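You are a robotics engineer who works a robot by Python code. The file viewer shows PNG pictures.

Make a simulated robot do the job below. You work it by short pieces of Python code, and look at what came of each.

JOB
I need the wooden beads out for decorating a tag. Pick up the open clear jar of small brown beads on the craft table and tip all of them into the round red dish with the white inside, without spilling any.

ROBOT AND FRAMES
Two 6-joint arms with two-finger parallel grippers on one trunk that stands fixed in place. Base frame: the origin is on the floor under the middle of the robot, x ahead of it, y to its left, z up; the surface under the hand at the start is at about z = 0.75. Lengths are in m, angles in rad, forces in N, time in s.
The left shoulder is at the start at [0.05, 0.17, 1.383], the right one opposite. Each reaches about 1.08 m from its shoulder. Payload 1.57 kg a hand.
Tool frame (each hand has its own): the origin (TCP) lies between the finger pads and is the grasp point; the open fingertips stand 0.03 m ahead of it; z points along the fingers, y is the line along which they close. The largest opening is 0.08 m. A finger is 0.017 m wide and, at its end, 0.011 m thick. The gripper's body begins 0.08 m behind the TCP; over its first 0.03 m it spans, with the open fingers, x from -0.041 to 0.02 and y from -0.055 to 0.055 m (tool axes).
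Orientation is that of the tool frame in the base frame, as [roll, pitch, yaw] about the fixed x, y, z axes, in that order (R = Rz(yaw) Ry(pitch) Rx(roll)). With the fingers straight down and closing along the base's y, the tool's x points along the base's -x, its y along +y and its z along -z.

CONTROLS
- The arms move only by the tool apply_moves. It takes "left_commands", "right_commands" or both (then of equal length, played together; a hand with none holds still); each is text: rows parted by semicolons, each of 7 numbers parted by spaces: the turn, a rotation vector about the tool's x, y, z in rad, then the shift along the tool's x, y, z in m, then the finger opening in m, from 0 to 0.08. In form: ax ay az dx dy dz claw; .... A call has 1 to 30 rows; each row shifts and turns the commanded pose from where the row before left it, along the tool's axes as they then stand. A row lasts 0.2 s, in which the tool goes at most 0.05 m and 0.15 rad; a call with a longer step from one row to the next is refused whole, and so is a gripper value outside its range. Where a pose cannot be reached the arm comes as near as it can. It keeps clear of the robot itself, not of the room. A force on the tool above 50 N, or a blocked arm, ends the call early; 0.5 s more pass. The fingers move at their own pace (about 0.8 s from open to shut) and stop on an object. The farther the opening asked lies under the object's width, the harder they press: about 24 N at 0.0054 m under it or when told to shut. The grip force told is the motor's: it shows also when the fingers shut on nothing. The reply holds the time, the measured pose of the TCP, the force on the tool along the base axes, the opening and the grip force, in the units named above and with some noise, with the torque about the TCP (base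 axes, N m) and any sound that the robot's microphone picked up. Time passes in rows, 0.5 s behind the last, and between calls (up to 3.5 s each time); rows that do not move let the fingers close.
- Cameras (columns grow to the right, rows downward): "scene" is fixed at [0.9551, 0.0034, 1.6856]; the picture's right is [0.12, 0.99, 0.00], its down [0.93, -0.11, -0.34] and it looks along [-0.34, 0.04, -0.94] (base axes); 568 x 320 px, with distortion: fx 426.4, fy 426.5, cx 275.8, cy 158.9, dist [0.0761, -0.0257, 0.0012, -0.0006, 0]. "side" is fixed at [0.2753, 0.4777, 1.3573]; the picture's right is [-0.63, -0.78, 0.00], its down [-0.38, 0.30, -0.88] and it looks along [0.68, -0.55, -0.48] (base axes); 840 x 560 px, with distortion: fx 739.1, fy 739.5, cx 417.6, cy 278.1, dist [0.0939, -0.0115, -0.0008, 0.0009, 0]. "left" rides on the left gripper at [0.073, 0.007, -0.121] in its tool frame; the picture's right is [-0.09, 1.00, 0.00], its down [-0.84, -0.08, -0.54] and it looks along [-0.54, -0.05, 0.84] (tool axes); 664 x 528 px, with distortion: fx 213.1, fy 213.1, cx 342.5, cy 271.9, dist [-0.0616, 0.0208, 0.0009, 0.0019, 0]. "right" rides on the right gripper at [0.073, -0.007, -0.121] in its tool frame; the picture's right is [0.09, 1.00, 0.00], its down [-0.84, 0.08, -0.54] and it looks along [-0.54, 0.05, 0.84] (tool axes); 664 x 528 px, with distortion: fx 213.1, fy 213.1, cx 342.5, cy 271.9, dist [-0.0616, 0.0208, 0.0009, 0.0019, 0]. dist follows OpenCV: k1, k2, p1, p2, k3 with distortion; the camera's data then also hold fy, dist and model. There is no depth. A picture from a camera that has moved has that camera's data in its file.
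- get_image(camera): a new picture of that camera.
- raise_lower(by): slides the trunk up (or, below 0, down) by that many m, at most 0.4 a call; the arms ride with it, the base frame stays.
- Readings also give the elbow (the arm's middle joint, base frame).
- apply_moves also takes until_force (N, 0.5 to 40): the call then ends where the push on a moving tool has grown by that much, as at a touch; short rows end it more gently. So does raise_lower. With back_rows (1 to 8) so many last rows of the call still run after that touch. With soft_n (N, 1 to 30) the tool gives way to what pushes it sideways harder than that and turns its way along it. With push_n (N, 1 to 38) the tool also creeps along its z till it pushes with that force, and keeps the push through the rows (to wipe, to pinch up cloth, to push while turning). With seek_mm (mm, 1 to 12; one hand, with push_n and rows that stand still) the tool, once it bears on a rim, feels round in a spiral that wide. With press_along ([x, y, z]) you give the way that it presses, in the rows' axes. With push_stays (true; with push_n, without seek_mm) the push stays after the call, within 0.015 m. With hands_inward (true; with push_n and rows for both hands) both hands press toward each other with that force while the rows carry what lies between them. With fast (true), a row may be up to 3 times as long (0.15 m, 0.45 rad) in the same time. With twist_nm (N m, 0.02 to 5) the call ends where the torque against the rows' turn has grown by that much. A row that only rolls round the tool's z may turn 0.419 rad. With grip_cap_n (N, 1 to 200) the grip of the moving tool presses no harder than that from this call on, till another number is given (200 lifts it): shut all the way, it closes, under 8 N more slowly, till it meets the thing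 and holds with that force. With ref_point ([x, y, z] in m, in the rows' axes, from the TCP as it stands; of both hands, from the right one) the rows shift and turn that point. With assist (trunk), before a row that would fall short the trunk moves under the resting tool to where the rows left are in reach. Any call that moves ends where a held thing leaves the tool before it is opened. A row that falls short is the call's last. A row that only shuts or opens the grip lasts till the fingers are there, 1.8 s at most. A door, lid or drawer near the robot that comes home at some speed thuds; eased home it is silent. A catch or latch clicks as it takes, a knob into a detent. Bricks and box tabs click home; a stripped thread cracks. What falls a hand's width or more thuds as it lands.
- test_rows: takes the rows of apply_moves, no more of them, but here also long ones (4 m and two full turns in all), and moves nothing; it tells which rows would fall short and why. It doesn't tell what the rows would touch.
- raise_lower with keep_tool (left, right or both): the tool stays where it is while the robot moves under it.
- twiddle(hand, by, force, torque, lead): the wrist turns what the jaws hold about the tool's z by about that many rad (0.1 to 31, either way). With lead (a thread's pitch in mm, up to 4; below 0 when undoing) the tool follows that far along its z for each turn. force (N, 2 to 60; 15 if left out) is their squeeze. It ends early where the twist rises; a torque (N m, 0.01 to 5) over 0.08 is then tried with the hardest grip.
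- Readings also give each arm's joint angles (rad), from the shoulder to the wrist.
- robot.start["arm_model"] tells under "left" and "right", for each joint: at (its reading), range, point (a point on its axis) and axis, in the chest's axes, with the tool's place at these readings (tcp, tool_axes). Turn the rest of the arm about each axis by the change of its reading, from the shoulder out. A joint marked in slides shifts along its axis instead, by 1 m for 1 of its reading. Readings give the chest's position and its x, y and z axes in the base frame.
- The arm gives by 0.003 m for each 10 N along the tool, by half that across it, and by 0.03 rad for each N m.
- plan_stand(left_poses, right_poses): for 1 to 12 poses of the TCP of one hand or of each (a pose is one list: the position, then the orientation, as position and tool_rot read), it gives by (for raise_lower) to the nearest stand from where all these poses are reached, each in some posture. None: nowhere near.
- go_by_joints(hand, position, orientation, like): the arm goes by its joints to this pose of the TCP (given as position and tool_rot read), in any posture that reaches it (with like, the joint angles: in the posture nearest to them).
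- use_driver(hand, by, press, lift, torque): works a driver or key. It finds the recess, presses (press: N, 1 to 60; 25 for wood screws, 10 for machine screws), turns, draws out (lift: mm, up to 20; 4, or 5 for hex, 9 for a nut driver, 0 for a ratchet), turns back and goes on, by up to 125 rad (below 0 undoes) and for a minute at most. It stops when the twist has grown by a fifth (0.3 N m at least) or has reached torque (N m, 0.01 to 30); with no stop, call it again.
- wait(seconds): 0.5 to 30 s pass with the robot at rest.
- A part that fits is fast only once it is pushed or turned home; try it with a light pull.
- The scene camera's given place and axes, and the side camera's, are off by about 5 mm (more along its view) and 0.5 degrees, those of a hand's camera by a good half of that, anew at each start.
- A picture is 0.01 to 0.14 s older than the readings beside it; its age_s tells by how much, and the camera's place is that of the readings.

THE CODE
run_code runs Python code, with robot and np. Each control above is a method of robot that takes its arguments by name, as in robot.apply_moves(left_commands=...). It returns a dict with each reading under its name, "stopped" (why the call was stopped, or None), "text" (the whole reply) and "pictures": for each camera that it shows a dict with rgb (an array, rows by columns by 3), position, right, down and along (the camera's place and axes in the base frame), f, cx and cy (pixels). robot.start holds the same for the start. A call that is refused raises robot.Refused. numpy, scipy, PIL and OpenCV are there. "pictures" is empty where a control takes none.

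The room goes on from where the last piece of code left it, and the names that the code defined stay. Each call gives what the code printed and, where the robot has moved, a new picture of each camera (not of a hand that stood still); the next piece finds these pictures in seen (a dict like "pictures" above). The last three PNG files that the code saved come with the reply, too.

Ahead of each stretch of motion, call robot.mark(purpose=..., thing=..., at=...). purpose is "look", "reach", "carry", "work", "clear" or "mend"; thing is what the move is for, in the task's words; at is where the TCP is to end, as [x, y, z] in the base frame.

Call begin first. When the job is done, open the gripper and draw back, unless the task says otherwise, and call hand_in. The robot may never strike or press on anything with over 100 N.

Request:
begin()

```text
The code runs in /workdir/runs/start0.
clock: 0.0
left_position: [0.7943, 0.1701, 1.1609]
left_tool_rot: [3.141, -0.003, -3.139]
left_ft_force: [0.4, -0.4, -0.3]
left_ft_torque: [-0.02, -0.01, 0.0]
left_gripper_width: 0.0798
left_gripper_force: 0.0
left_joint angles: [0.0, 0.0, 0.148, 0.192, 0.0, -1.571, 0.0]
left_elbow: [0.6921, 0.17, 1.3857]
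right_position: [0.7674, -0.1905, 1.1608]
right_tool_rot: [3.141, -0.001, -3.141]
right_ft_force: [1.3, 0.2, 0.1]
right_ft_torque: [-0.03, 0.02, 0.0]
right_gripper_width: 0.0799
right_gripper_force: 0.1
right_joint angles: [0.028, 0.0, 0.145, 0.171, 0.0, -1.571, -0.028]
right_elbow: [0.6654, -0.1869, 1.383]
trunk travel left (down, up): [-0.888, 0.082]
chest position: [0.0025, 0.0, 1.3823]
chest axes: [[1.0, 0.0, -0.0017], [0.0, 1.0, 0.0], [0.0017, 0.0, 1.0]]
at 0 s; pictures: scene, right, left, side
```

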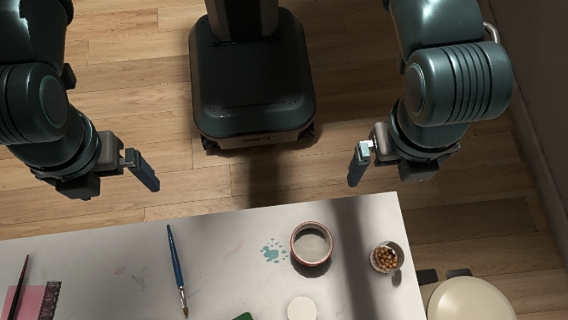

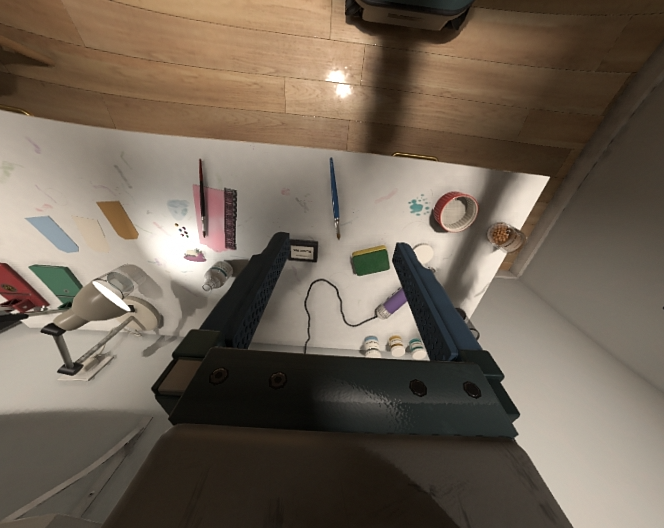

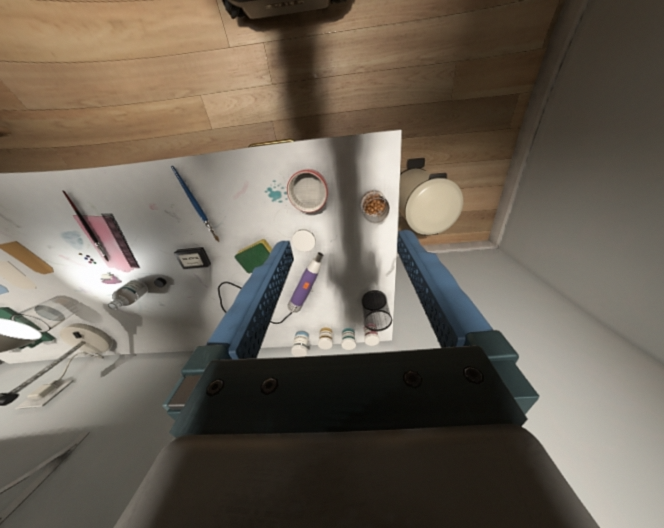

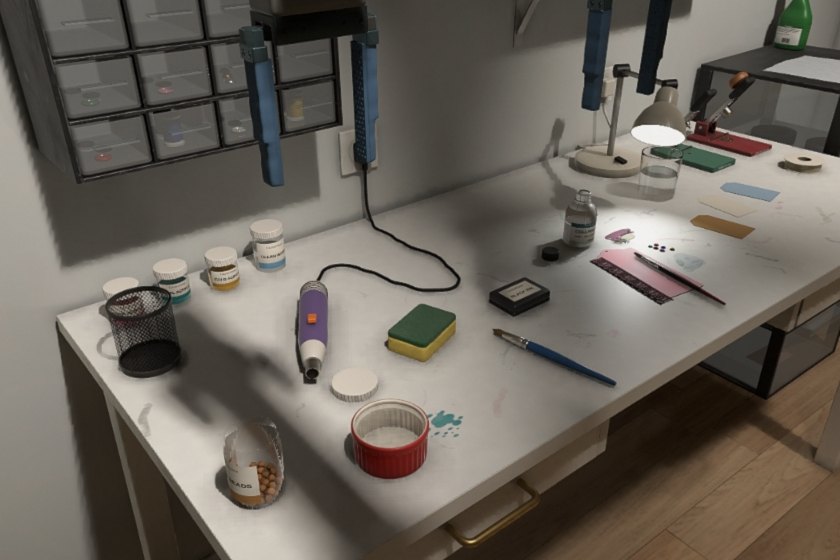

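```python
import cv2, numpy as np
from PIL import Image
S=robot.start
print([k for k in S])
P=S['pictures']
for k,v in P.items():
    print(k,{a:b for a,b in v.items() if a!='rgb'})
print(S['arm_model'])
def crop(p,x0,y0,x1,y1,s,name):
    im=p['rgb'][y0:y1,x0:x1]
    im=cv2.resize(im,None,fx=s,fy=s,interpolation=cv2.INTER_CUBIC)
    Image.fromarray(im).save(name)
crop(P['side'],200,380,460,530,5,'a.png')
crop(P['scene'],270,200,430,300,8,'b.png')
crop(P['left'],270,150,410,250,8,'c.png')
```

```text
['stopped', 'text', 'clock', 'left_position', 'left_tool_rot', 'left_ft_force', 'left_ft_torque', 'left_gripper_width', 'left_gripper_force', 'left_joint angles', 'left_elbow', 'right_position', 'right_tool_rot', 'right_ft_force', 'right_ft_torque', 'right_gripper_width', 'right_gripper_force', 'right_joint angles', 'right_elbow', 'trunk travel left (down, up)', 'chest position', 'chest axes', 'pictures', 'arm_model']
scene {'position': array([0.9551, 0.0034, 1.6856]), 'right': array([0.1181, 0.993 , 0.    ]), 'down': array([ 0.9323, -0.1108, -0.3443]), 'along': array([-0.3419,  0.0406, -0.9389]), 'f': 426.4, 'cx': 275.8, 'cy': 158.9, 'fy': 426.5, 'dist': array([ 0.0761, -0.0257,  0.0012, -0.0006,  0.    ]), 'model': 'radial', 'age_s': 0.024}
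right {'position': array([ 0.695 , -0.1968,  1.2819]), 'right': array([-9.080e-02,  9.959e-01, -8.000e-04]), 'down': array([0.8376, 0.0769, 0.5408]), 'along': array([ 0.5386,  0.0484, -0.8411]), 'f': 213.1, 'cx': 342.5, 'cy': 271.9, 'fy': 213.1, 'dist': array([-0.0616,  0.0208,  0.0009,  0.0019,  0.    ]), 'model': 'radial', 'age_s': 0.037}
left {'position': array([0.7196, 0.1762, 1.2826]), 'right': array([9.340e-02, 9.957e-01, 6.000e-04]), 'down': array([ 0.8382, -0.0789,  0.5397]), 'along': array([ 0.5374, -0.0499, -0.8419]), 'f': 213.1, 'cx': 342.5, 'cy': 271.9, 'fy': 213.1, 'dist': array([-0.0616,  0.0208,  0.0009,  0.0019,  0.    ]), 'model': 'radial', 'age_s': 0.045}
side {'position': array([0.2753, 0.4777, 1.3573]), 'right': array([-0.627, -0.779,  0.   ]), 'down': array([-0.3769,  0.3034, -0.8751]), 'along': array([ 0.6817, -0.5487, -0.4839]), 'f': 739.1, 'cx': 417.6, 'cy': 278.1, 'fy': 739.5, 'dist': array([ 0.0939, -0.0115, -0.0008,  0.0009,  0.    ]), 'model': 'radial', 'age_s': 0.047}
{'left': {'at': [0.0, 0.0, 0.14923, 0.19234, 0.0, -1.5701, 0.0], 'range': [[-1.8675, 1.8675], [0.0, 0.0], [0.0, 0.24435], [0.0, 0.24435], [-2.86234, 2.86234], [-2.00713, 2.00713], [-3.00197, 3.00197]], 'point': [[0.0478, 0.17, -0.1092], [0.0476, 0.17, 0.0008], [0.4768, 0.17, 0.0015], [0.6891, 0.17, 0.0019], [0.6891, 0.17, 0.0019], [0.7891, 0.17, 0.0021], [0.7893, 0.17, -0.0629]], 'axis': [[-0.0017, 0.0, 1.0], [0.0, 0.0, 0.0], [1.0, 0.0, 0.0017], [1.0, 0.0, 0.0017], [-1.0, 0.0, -0.0017], [0.0, -1.0, 0.0], [-0.0024, 0.0, 1.0]], 'slides': [False, False, True, True, False, False, False], 'tcp': [0.7897, 0.17, -0.2179], 'tool_axes': [[-1.0, 0.0, -0.0024], [0.0, 1.0, 0.0], [0.0024, 0.0, -1.0]]}, 'right': {'at': [0.02775, 0.00017, 0.14451, 0.17087, 0.0, -1.5701, -0.02758], 'range': [[-1.8675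, 1.8675], [0.0, 0.0], [0.0, 0.24435], [0.0, 0.24435], [-2.86234, 2.86234], [-2.00713, 2.00713], [-3.00197, 3.00197]], 'point': [[0.0478, -0.17, -0.1092], [0.0476, -0.17, 0.0008], [0.4719, -0.1817, 0.0015], [0.6627, -0.187, 0.0019], [0.6627, -0.187, 0.0019], [0.7627, -0.1898, 0.0021], [0.7628, -0.1898, -0.0629]], 'axis': [[0.0017, 0.0, -1.0], [0.0, 0.0, 0.0], [0.9996, -0.0277, 0.0017], [0.9996, -0.0277, 0.0017], [0.9996, -0.0277, 0.0017], [-0.0277, -0.9996, 0.0], [0.0024, -0.0001, -1.0]], 'slides': [False, False, True, True, False, False, False], 'tcp': [0.7632, -0.1898, -0.2179], 'tool_axes': [[-1.0, 0.0001, -0.0024], [0.0001, 1.0, -0.0001], [0.0024, -0.0001, -1.0]]}}
at 0 s; pictures: a.png, b.png, c.png
```

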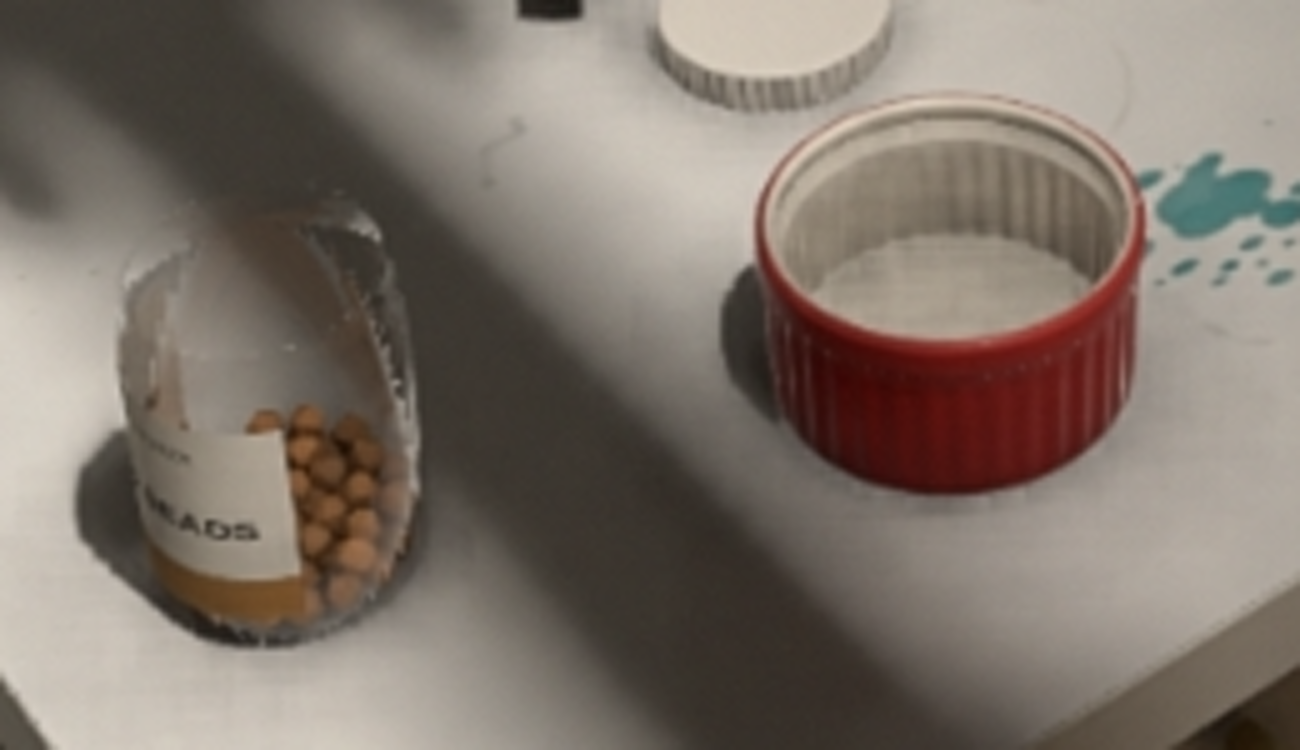

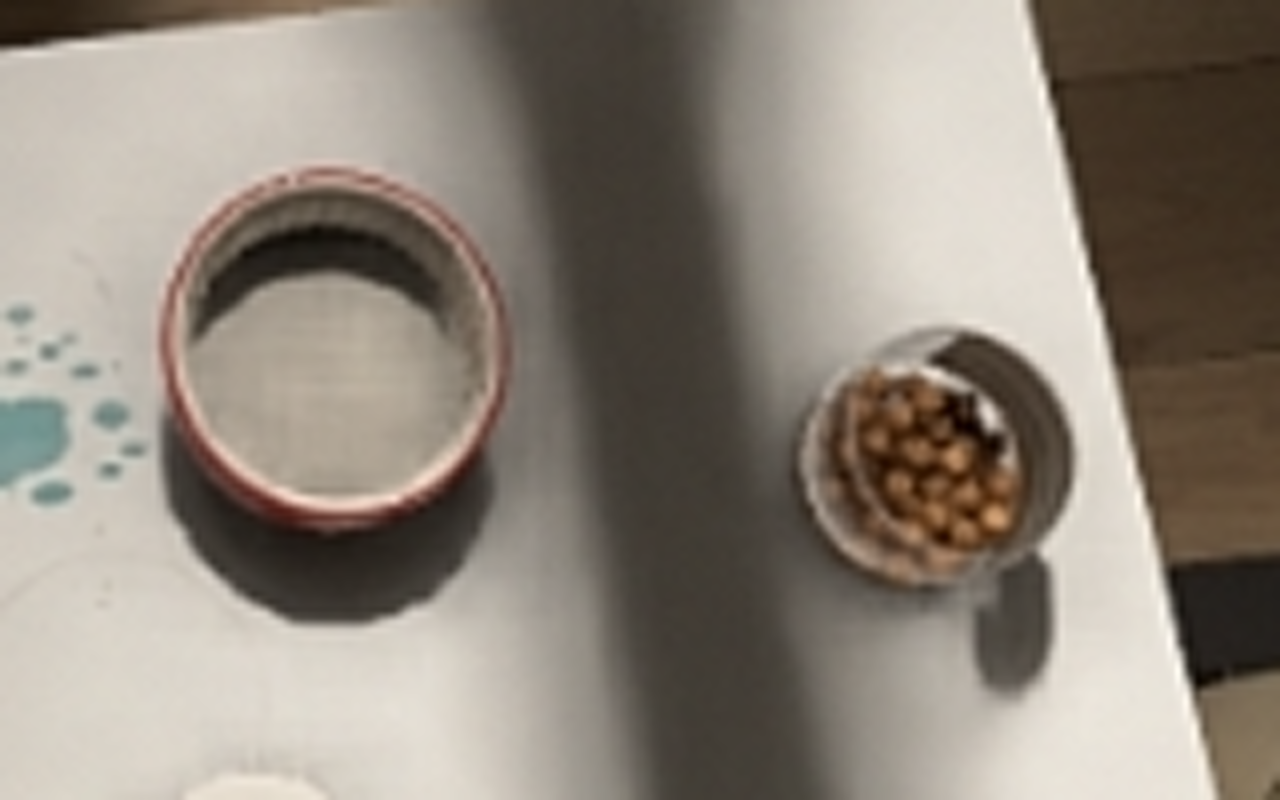

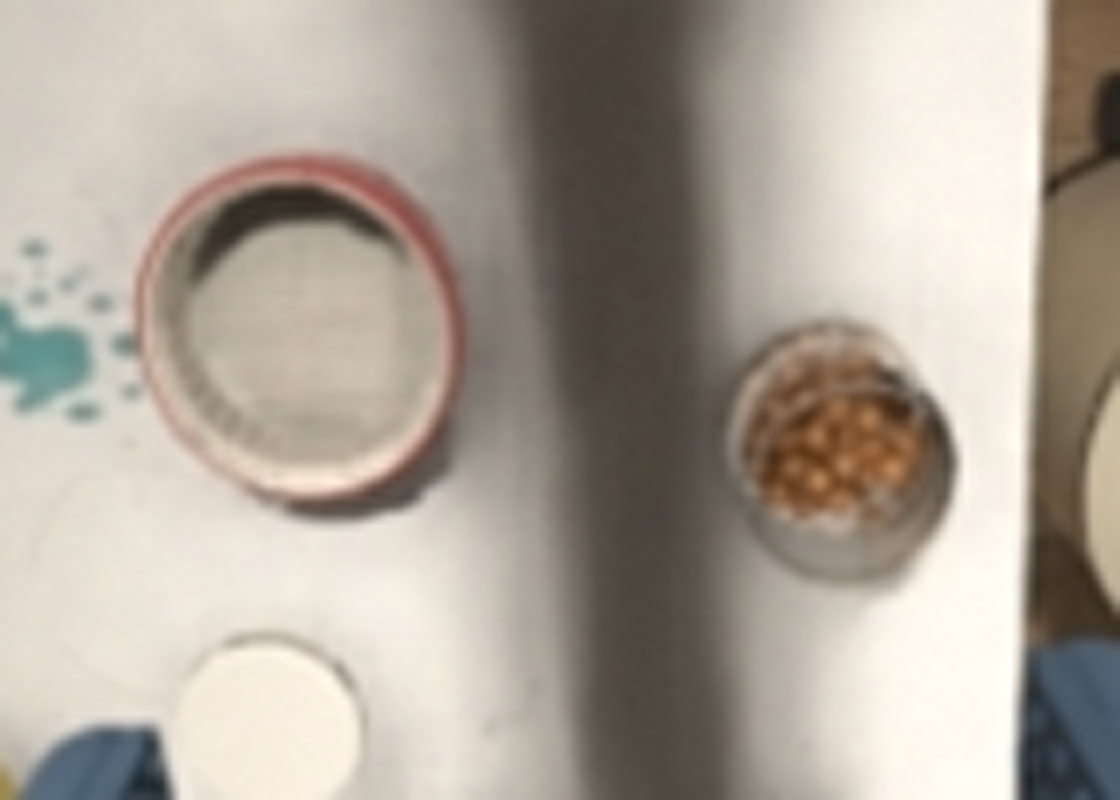

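```python
from scipy.spatial.transform import Rotation as Rot
from scipy.optimize import least_squares
def Kd(p): return np.array([[p['f'],0,p['cx']],[0,p.get('fy',p['f']),p['cy']],[0,0,1.]]),np.array(p['dist'],float)
def Rc(p):
    R=np.array([p['right'],p['down'],p['along']],float)
    u,_,v=np.linalg.svd(R); return u@v
def proj(p,X):
    X=np.atleast_2d(X).astype(float);K,d=Kd(p)
    Xc=(X-p['position'])@Rc(p).T
    return cv2.projectPoints(Xc,np.zeros(3),np.zeros(3),K,d)[0][:,0]
def ray(p,uv):
    K,d=Kd(p)
    n=cv2.undistortPointsIter(np.array([[uv]],float),K,d,None,None,(3,100,1e-9))[0,0] if hasattr(cv2,'undistortPointsIter') else cv2.undistortPoints(np.array([[uv]],float),K,d)[0,0]
    r=Rc(p).T@np.array([n[0],n[1],1]);return r/np.linalg.norm(r)
def onz(p,uv,z):
    r=ray(p,uv);return p['position']+r*(z-p['position'][2])/r[2]
def tri(obs):
    A=np.zeros((3,3));b=np.zeros(3)
    for p,uv in obs:
        r=ray(p,uv);M=np.eye(3)-np.outer(r,r);A+=M;b+=M@p['position']
    X=np.linalg.solve(A,b)
    return X.round(4),[ (proj(p,X)[0]-uv).round(1) for p,uv in obs]
def uc(x,y,x0,y0,s): return (x0+(x+.5)/s-.5,y0+(y+.5)/s-.5)
a=lambda x,y:uc(x,y,200,380,5); b=lambda x,y:uc(x,y,270,200,8); c=lambda x,y:uc(x,y,270,150,8)
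print('dish rim',tri([(P['side'],a(951,220)),(P['scene'],b(336,342)),(P['left'],c(296,335))]))
print('lid',tri([(P['side'],(354.5,382)),(P['scene'],(302,311)),(P['left'],c(266,733))]))
print('corner',tri([(P['scene'],(396,191.5)),(P['left'],(401,130)),(P['right'],(550,177))]))
print('far corner',tri([(P['side'],(57,316)),(P['left'],(393,341))]))
print('paint',tri([(P['side'],a(1210,200)),(P['scene'],b(20,438)),(P['left'],c(40,360))]))
print('jar top',tri([(P['side'],a(255,275)),(P['scene'],b(960,442)),(P['left'],c(855,480))]))
crop(P['side'],205,405,305,520,9,'a.png')
crop(P['right'],420,180,540,270,10,'b.png')
im=P['side']['rgb'][405:520,205:305].astype(float)
im=np.clip((im/255)**0.6*300-40,0,255).astype(np.uint8)
Image.fromarray(cv2.resize(im,None,fx=9,fy=9,interpolation=cv2.INTER_CUBIC)).save('a.png')
```

```text
dish rim (array([0.8165, 0.0888, 0.7965]), [array([-3.8,  1.2]), array([-2.7, -2.5]), array([0.6, 1.7])])
lid (array([0.9459, 0.0513, 0.7637]), [array([-3.7,  0.1]), array([-3.2, -1.9]), array([0.8, 0.5])])
corner (array([0.7201, 0.3048, 0.7438]), [array([-1., -1.]), array([0.9, 2.7]), array([ 0.3, -1.2])])
far corner (array([1.3606, 0.299 , 0.7662]), [array([-2.4, -1.8]), array([-0.7, -1. ])])
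paint (array([0.8242, 0.0038, 0.7535]), [array([-3.9,  0.8]), array([-3.3, -2.8]), array([1.3, 1.6])])
jar top (array([0.8632, 0.2358, 0.8285]), [array([-3.,  2.]), array([-1.9, -2.4]), array([-0.3,  2.3])])
at 0 s; pictures: b.png, a.png
```

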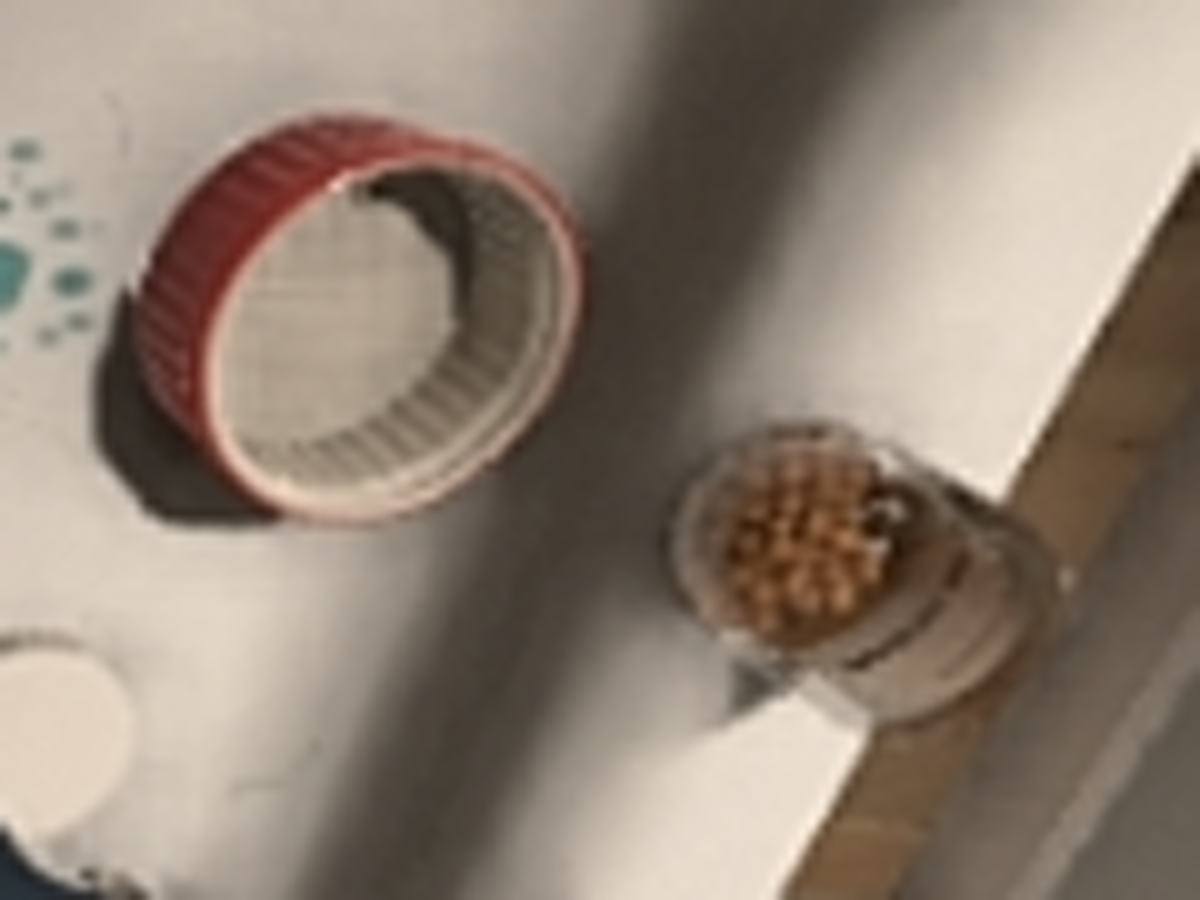

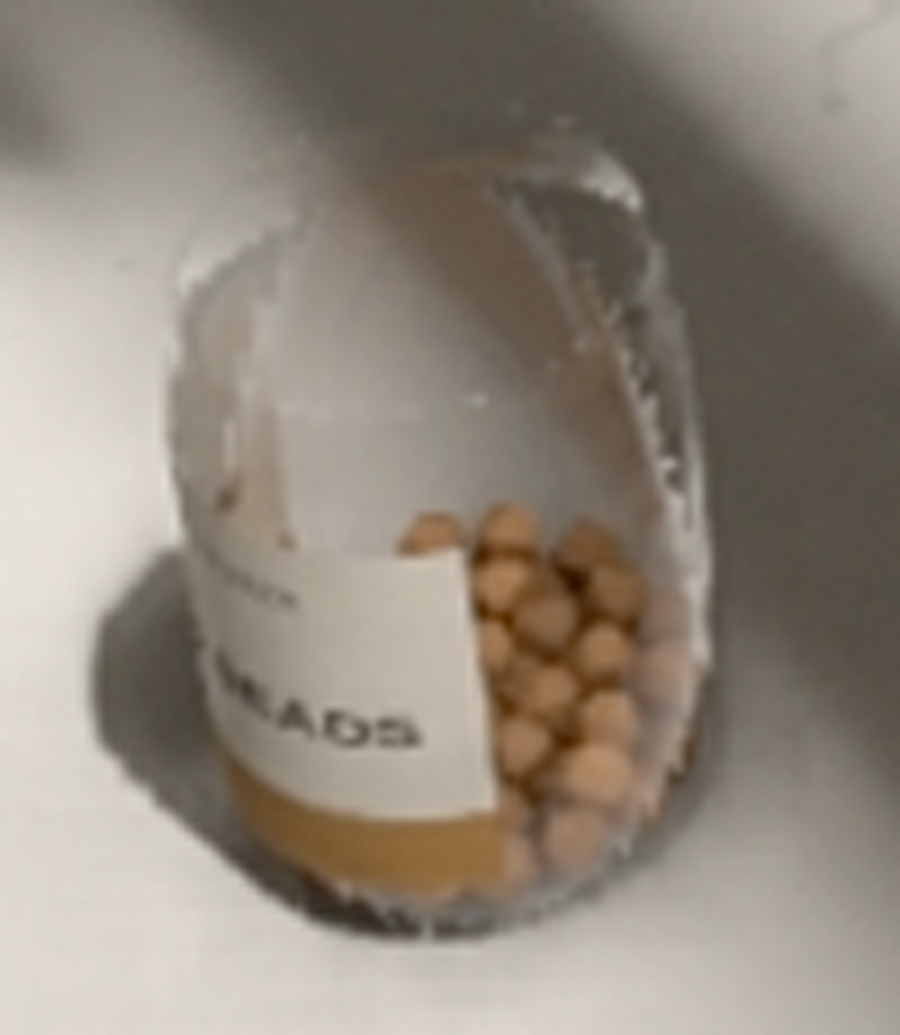

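```python
r=robot.get_image(camera='side'); print(r.keys())
AV={}
for cam in ['side','scene','left','right']:
    ims=[robot.get_image(camera=cam)['pictures'][cam]['rgb'].astype(float) for i in range(4)]
    AV[cam]=dict(P[cam]); AV[cam]['rgb']=np.mean(ims+[P[cam]['rgb']],0).round().astype(np.uint8)
crop(AV['scene'],0,170,440,320,4,'a.png')
crop(AV['left'],40,110,420,360,4,'b.png')
crop(AV['right'],170,140,560,370,4,'c.png')
```

```text
dict_keys(['stopped', 'text', 'taken', 'pictures'])
at 0 s; pictures: a.png, b.png, c.png
```

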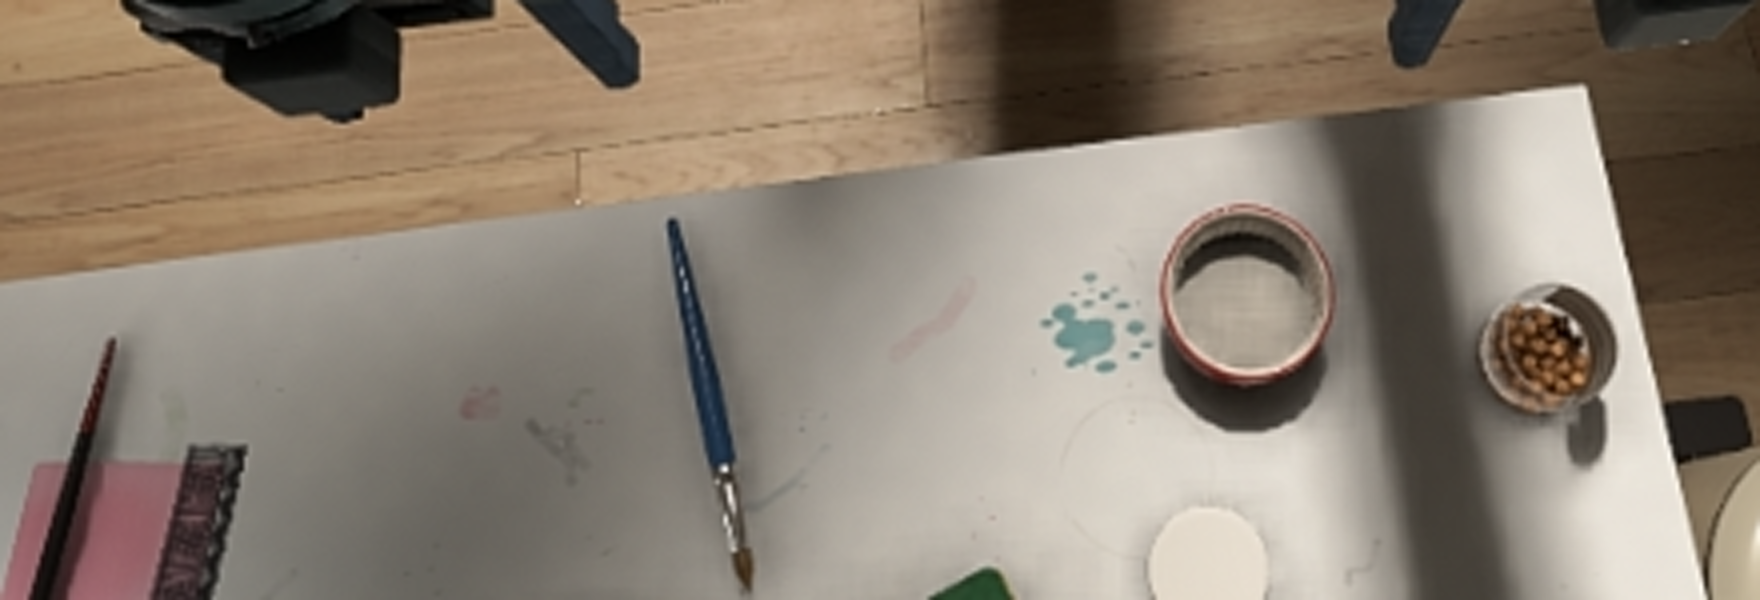

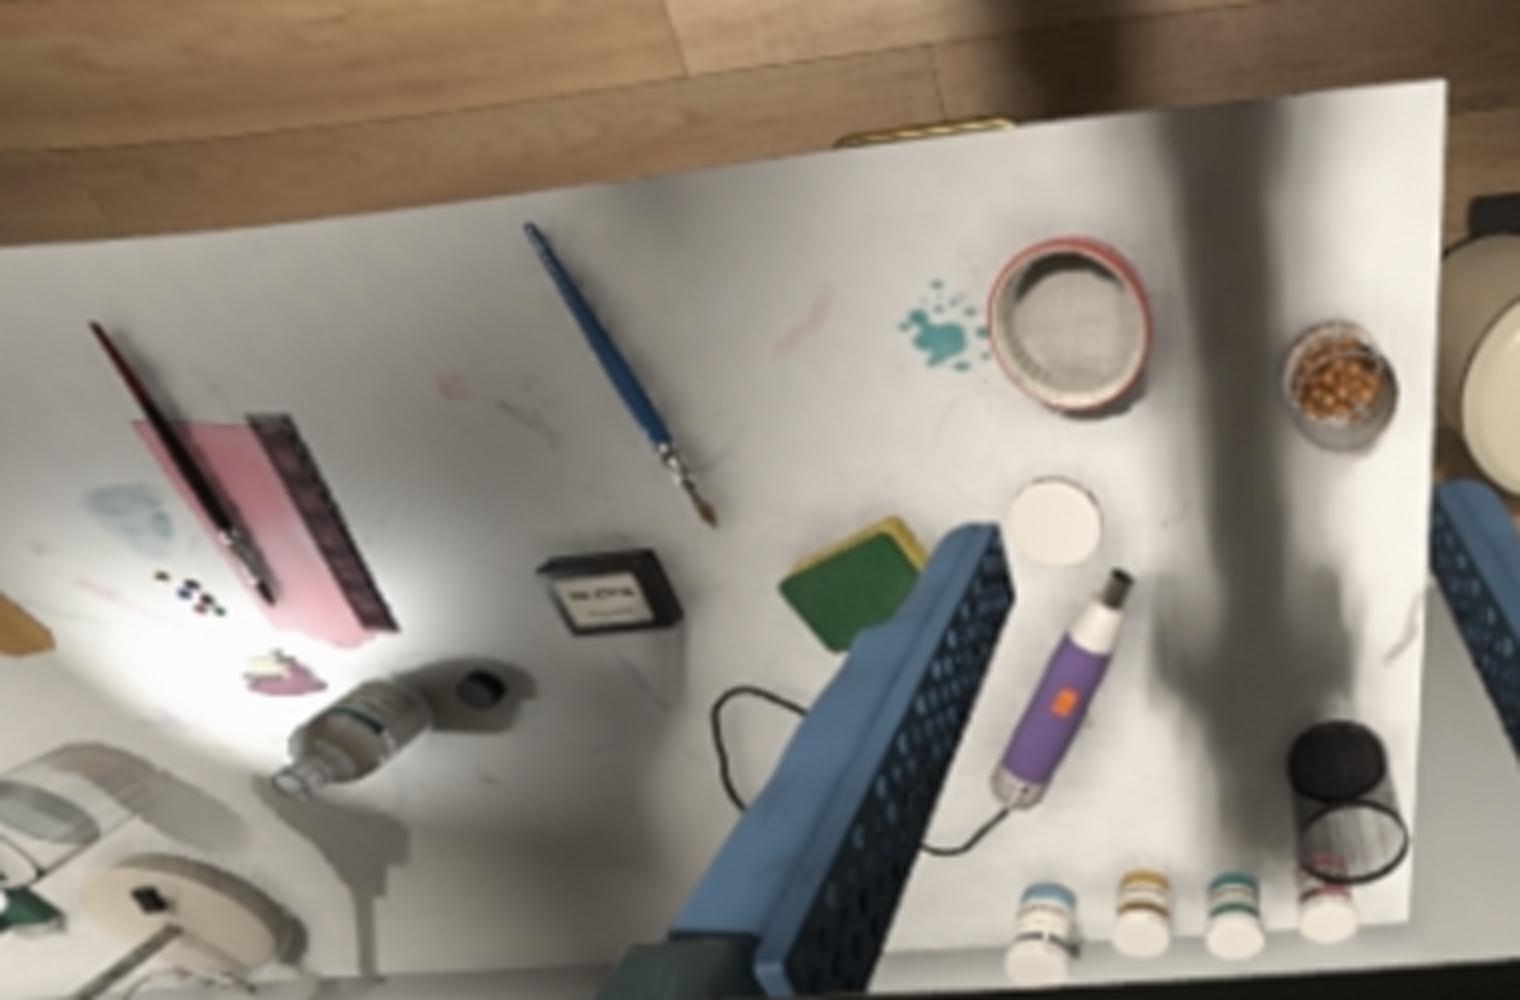

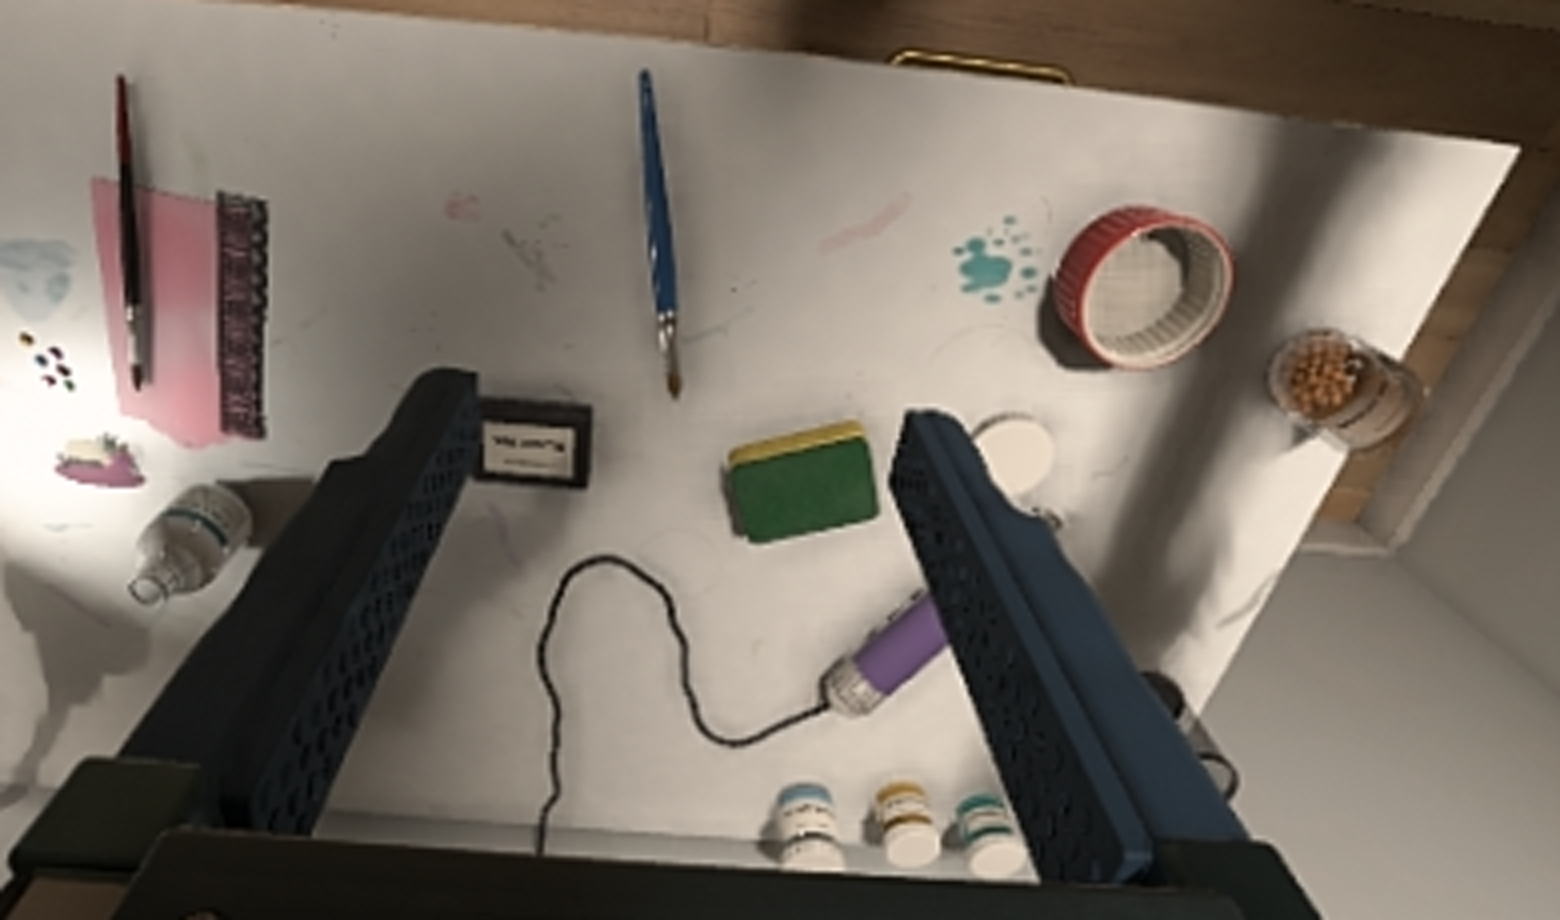

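```python
crop(AV['side'],320,230,740,490,4,'a.png')
crop(AV['side'],40,0,440,400,3,'b.png')
crop(AV['side'],560,40,700,130,6,'c.png')
```

```text
at 0 s; pictures: a.png, b.png, c.png
```

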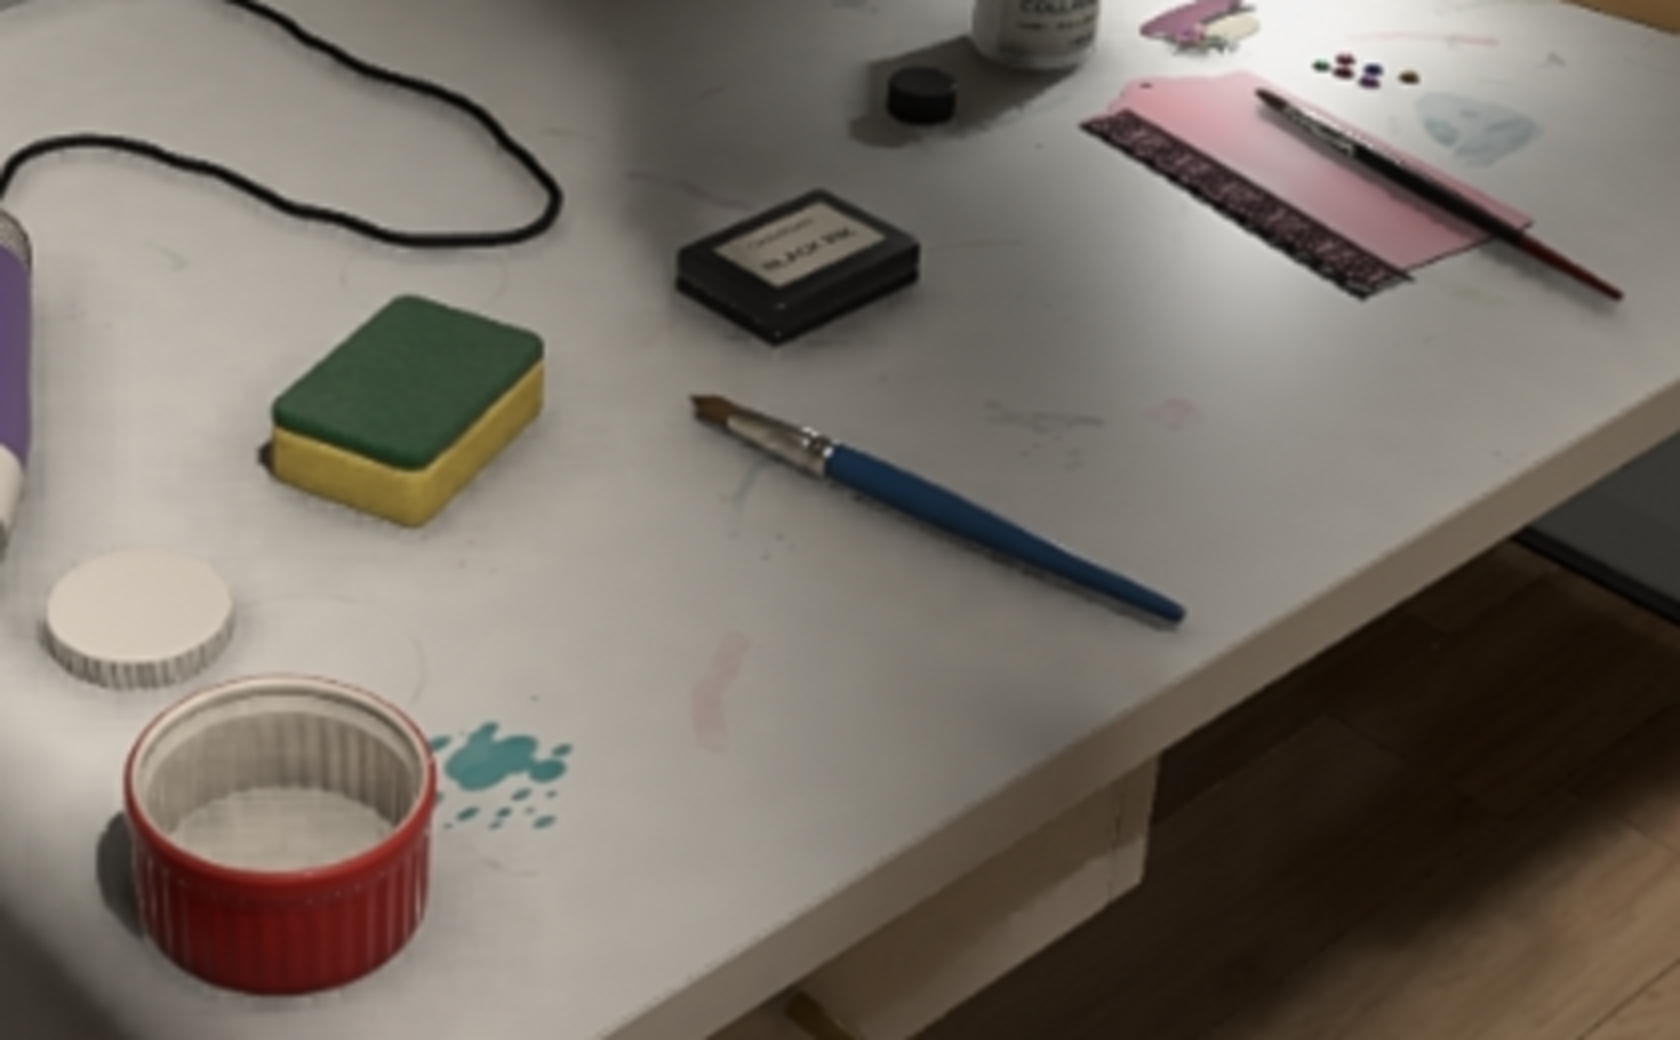

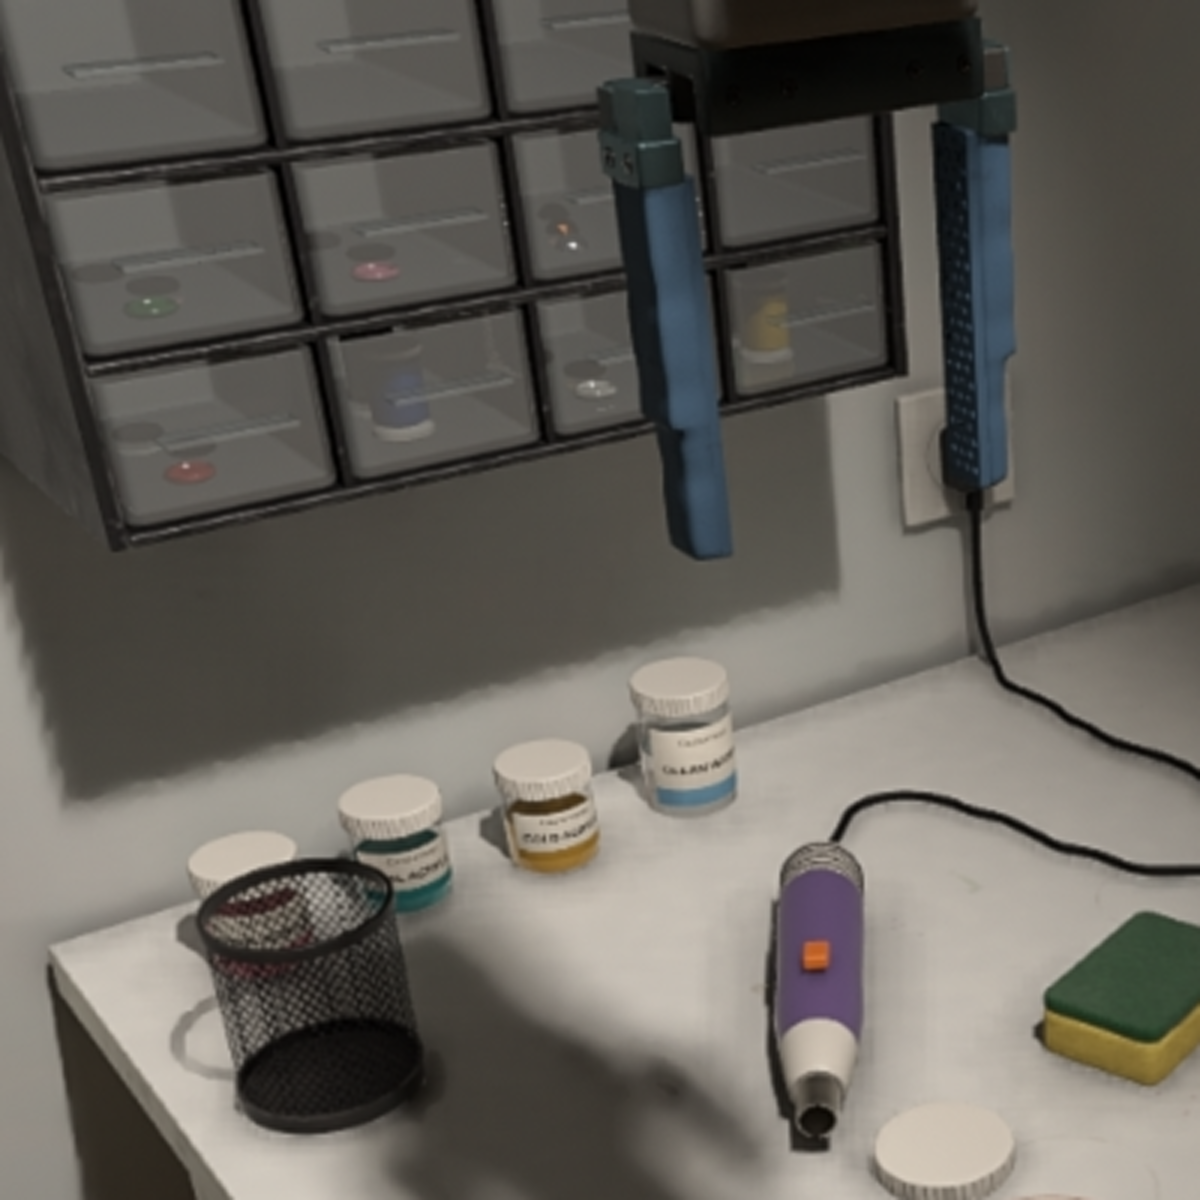

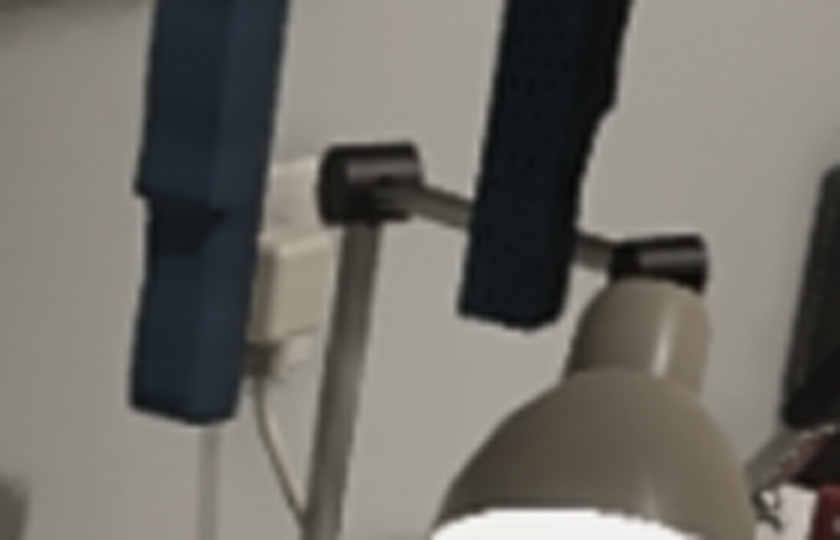

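```python
sc=lambda x,y:('scene',uc(x,y,0,170,4)); le=lambda x,y:('left',uc(x,y,40,110,4)); ri=lambda x,y:('right',uc(x,y,170,140,4))
sa=lambda x,y:('side',uc(x,y,320,230,4)); sb=lambda x,y:('side',uc(x,y,40,0,3)); s3=lambda x,y:('side',uc(x,y,560,40,6))
pts={
'corner':([sc(1586,85),le(1444,79),ri(1520,148)],True),
'farcorner':([sb(51,947),le(1407,919)],True),
'dot1':([sc(1090,277),le(937,286),ri(1010,220),sa(544,822)],True),
'dot2':([sc(1105,367),le(961,366),ri(991,298),sa(438,743)],True),
'dot3':([sc(1063,312),le(918,317),ri(976,246),sa(547,770)],True),
'pink':([sc(480,403),le(453,386),ri(463,207),sa(1175,413)],True),
'tagc':([sc(35,464),le(133,422),ri(92,178),sa(1533,221)],True),
'bend':([sc(672,220),le(529,226),ri(644,72),sa(1182,614)],False),
'btip':([sc(749,594),le(715,526),ri(676,399),sa(691,399)],False),
'rend':([sc(112,340),le(94,324),ri(121,76),sa(1620,296)],False),
'gem':([le(161,576),ri(26,340),sa(1409,76)],False),
'lid':([sc(1208,566),le(1053,522),sa(140,606)],False),
'sw':([le(1065,702),sb(816,952)],False),
'gold':([le(1141,933),ri(912,846),sb(543,760)],False),
'teal':([le(1235,935),ri(996,855),sb(389,797)],False),
'dish':([('side',a(951,220)),('scene',b(336,342)),('left',c(296,335)),('right',uc(392,332,420,180,10))],False),
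}
known=[(sb(703,548),[0.7943,0.1701+0.0455,1.1309]),(sb(978,480),[0.7943,0.1701-0.0455,1.1309]),
(s3(185,408),[0.7674,-0.1905+0.0455,1.1308]),(s3(512,315),[0.7674,-0.1905-0.0455,1.1308]),
(sc(1408,48),[0.7943,0.1701-0.0455,1.1309]),(sc(622,64),[0.7674,-0.1905+0.0455,1.1308])]
for (cam,uv),X in known: print(cam,proj(P[cam],X)[0]-uv)
cams=['scene','side','left','right']
def adj(p,d):
    q=dict(p);R=Rot.from_rotvec(d[:3]).as_matrix()@Rc(p)
    q['right'],q['down'],q['along']=R; q['position']=p['position']+Rc(p).T@d[3:6];return q
names=list(pts)
X0=np.array([tri([(P[c_],uv) for c_,uv in pts[n][0]])[0] for n in names])
def res(v):
    C={c_:adj(P[c_],v[6*i:6*i+6]) for i,c_ in enumerate(cams)};r=[]
    for i,c_ in enumerate(cams):
        k=1 if i<2 else .6
        r+=list(v[6*i:6*i+3]/(0.007*k))+list(v[6*i+3:6*i+6]/(np.array([.004,.004,.007])*k))
    X=v[25:].reshape(-1,3)
    for n,x in zip(names,X):
        for c_,uv in pts[n][0]: r+=list((proj(C[c_],x)[0]-uv)/0.5)
        if pts[n][1]: r.append((x[2]-v[24])/0.0005)
    for (cam,uv),x in known: r+=list((proj(C[cam],x)[0]-uv)/2)
    return np.array(r)
sol=least_squares(res,np.r_[np.zeros(24),.75,X0.ravel()],loss='soft_l1')
v=sol.x;print(sol.cost,v[:24].reshape(4,6).round(4),v[24])
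for n,x in zip(names,v[25:].reshape(-1,3)):print(n,x.round(4))
D={c_:v[6*i:6*i+6] for i,c_ in enumerate(cams)}
C={c_:adj(AV[c_],D[c_]) for c_ in cams}
for (cam,uv),X in known: print(cam,proj(C[cam],X)[0]-uv)
ZT=v[24]
print('jar top',tri([(C['side'],a(255,275)),(C['scene'],b(960,442)),(C['left'],c(855,480))]))
print(onz(C['scene'],b(912,472),ZT),onz(C['left'],c(828,428),ZT))
```

```text
side [-4.69318229  1.44200498]
side [-4.85392623  0.29729196]
side [-5.24125848  3.15820768]
side [-5.49972805  3.17775846]
scene [-1.21458938 -2.36441134]
scene [-5.05785294 -2.59330948]
12.00892385828841 [[-0.0043  0.0068 -0.0054  0.0004 -0.0017 -0.0095]
 [ 0.0053  0.0031  0.0002 -0.0022 -0.0024  0.003 ]
 [ 0.0047  0.     -0.0015  0.0006  0.0015  0.0014]
 [ 0.0014 -0.0049  0.002  -0.0002 -0.0011 -0.0007]] 0.7504027765871117
corner [0.7186 0.301  0.7504]
farcorner [1.3807 0.299  0.7504]
dot1 [0.7935 0.0077 0.7504]
dot2 [0.8419 0.0098 0.7504]
dot3 [ 0.8106 -0.0088  0.7504]
pink [ 0.8174 -0.3225  0.7503]
tagc [ 0.8176 -0.5479  0.7505]
bend [ 0.734  -0.2184  0.757 ]
btip [ 0.93   -0.1845  0.7549]
rend [ 0.7591 -0.5125  0.7562]
gem [ 0.9259 -0.621   0.7509]
lid [0.9473 0.0502 0.7608]
sw [1.0685 0.0394 0.7969]
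gold [1.3117 0.0593 0.807 ]
teal [1.322  0.1396 0.8068]
dish [0.8172 0.0887 0.7954]
side [-0.34766643 -0.07092396]
side [-0.29311166 -1.57233006]
side [0.2833369  0.45662746]
side [0.30750558 0.20604185]
scene [ 0.4470277 -0.0182188]
scene [0.00672692 0.6874632 ]
jar top (array([0.8643, 0.236 , 0.8274]), [array([0.5, 0.8]), array([ 0.5, -0.5]), array([-0.4,  0.7])])
[0.8632127  0.24089328 0.75040278] [0.86969631 0.23913528 0.75040278]
at 0 s; pictures: none, as the robot has not moved
```

```python
def circ(cn,r,ax=(0,0,1),n=72):
    ax=np.array(ax,float);ax/=np.linalg.norm(ax)
    u=np.cross(ax,[1,0,0]);u/=np.linalg.norm(u);w=np.cross(ax,u)
    t=np.linspace(0,2*np.pi,n)
    return np.array(cn)+r*(np.outer(np.cos(t),u)+np.outer(np.sin(t),w))
def ov(p,curves,cen,half,s,g=1.0):
    u=proj(p,cen)[0].round().astype(int);x0,y0=u-half
    im=np.pad(p['rgb'],((300,300),(300,300),(0,0)))[y0+300:y0+300+2*half,x0+300:x0+300+2*half]
    im=((im/255.)**g*255).astype(np.uint8)
    im=cv2.resize(im,None,fx=s,fy=s,interpolation=cv2.INTER_CUBIC)
    cols=[(0,255,0),(0,200,255),(255,0,255),(255,255,0)]
    for i,cv in enumerate(curves):
        for q in (proj(p,cv)-[x0,y0]+.5)*s-.5: cv2.circle(im,tuple(int(k) for k in q.round()),1,cols[i%4],-1)
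    return im
J=np.array([0.8655,0.238]);RJ=.0295;HJ=.079
cur=[circ([*J,ZT+.002],RJ),circ([*J,ZT+HJ],RJ-.002),circ([*J,ZT+HJ-.015],RJ)]
cen=[*J,ZT+.04]
ims=[ov(C['side'],cur,cen,60,6,.7),ov(C['scene'],cur,cen,30,12,.7),ov(C['left'],cur,cen,30,12),ov(C['right'],cur,cen,30,12,.7)]
Image.fromarray(np.vstack([np.hstack(ims[:2]),np.hstack(ims[2:])])).save('a.png')
DC=np.array([0.8172,0.0887])
cur=[circ([*DC,.7954],.045),circ([*DC,ZT],.042),circ([*DC,.7954],.040)]
cen=[*DC,ZT+.025]
ims=[ov(C['side'],cur,cen,60,6,.7),ov(C['scene'],cur,cen,30,12,.7),ov(C['left'],cur,cen,30,12),ov(C['right'],cur,cen,30,12,.7)]
Image.fromarray(np.vstack([np.hstack(ims[:2]),np.hstack(ims[2:])])).save('b.png')
crop(AV['scene'],320,0,568,200,5,'c.png')
```

```text
at 0 s; pictures: a.png, b.png, c.png
```

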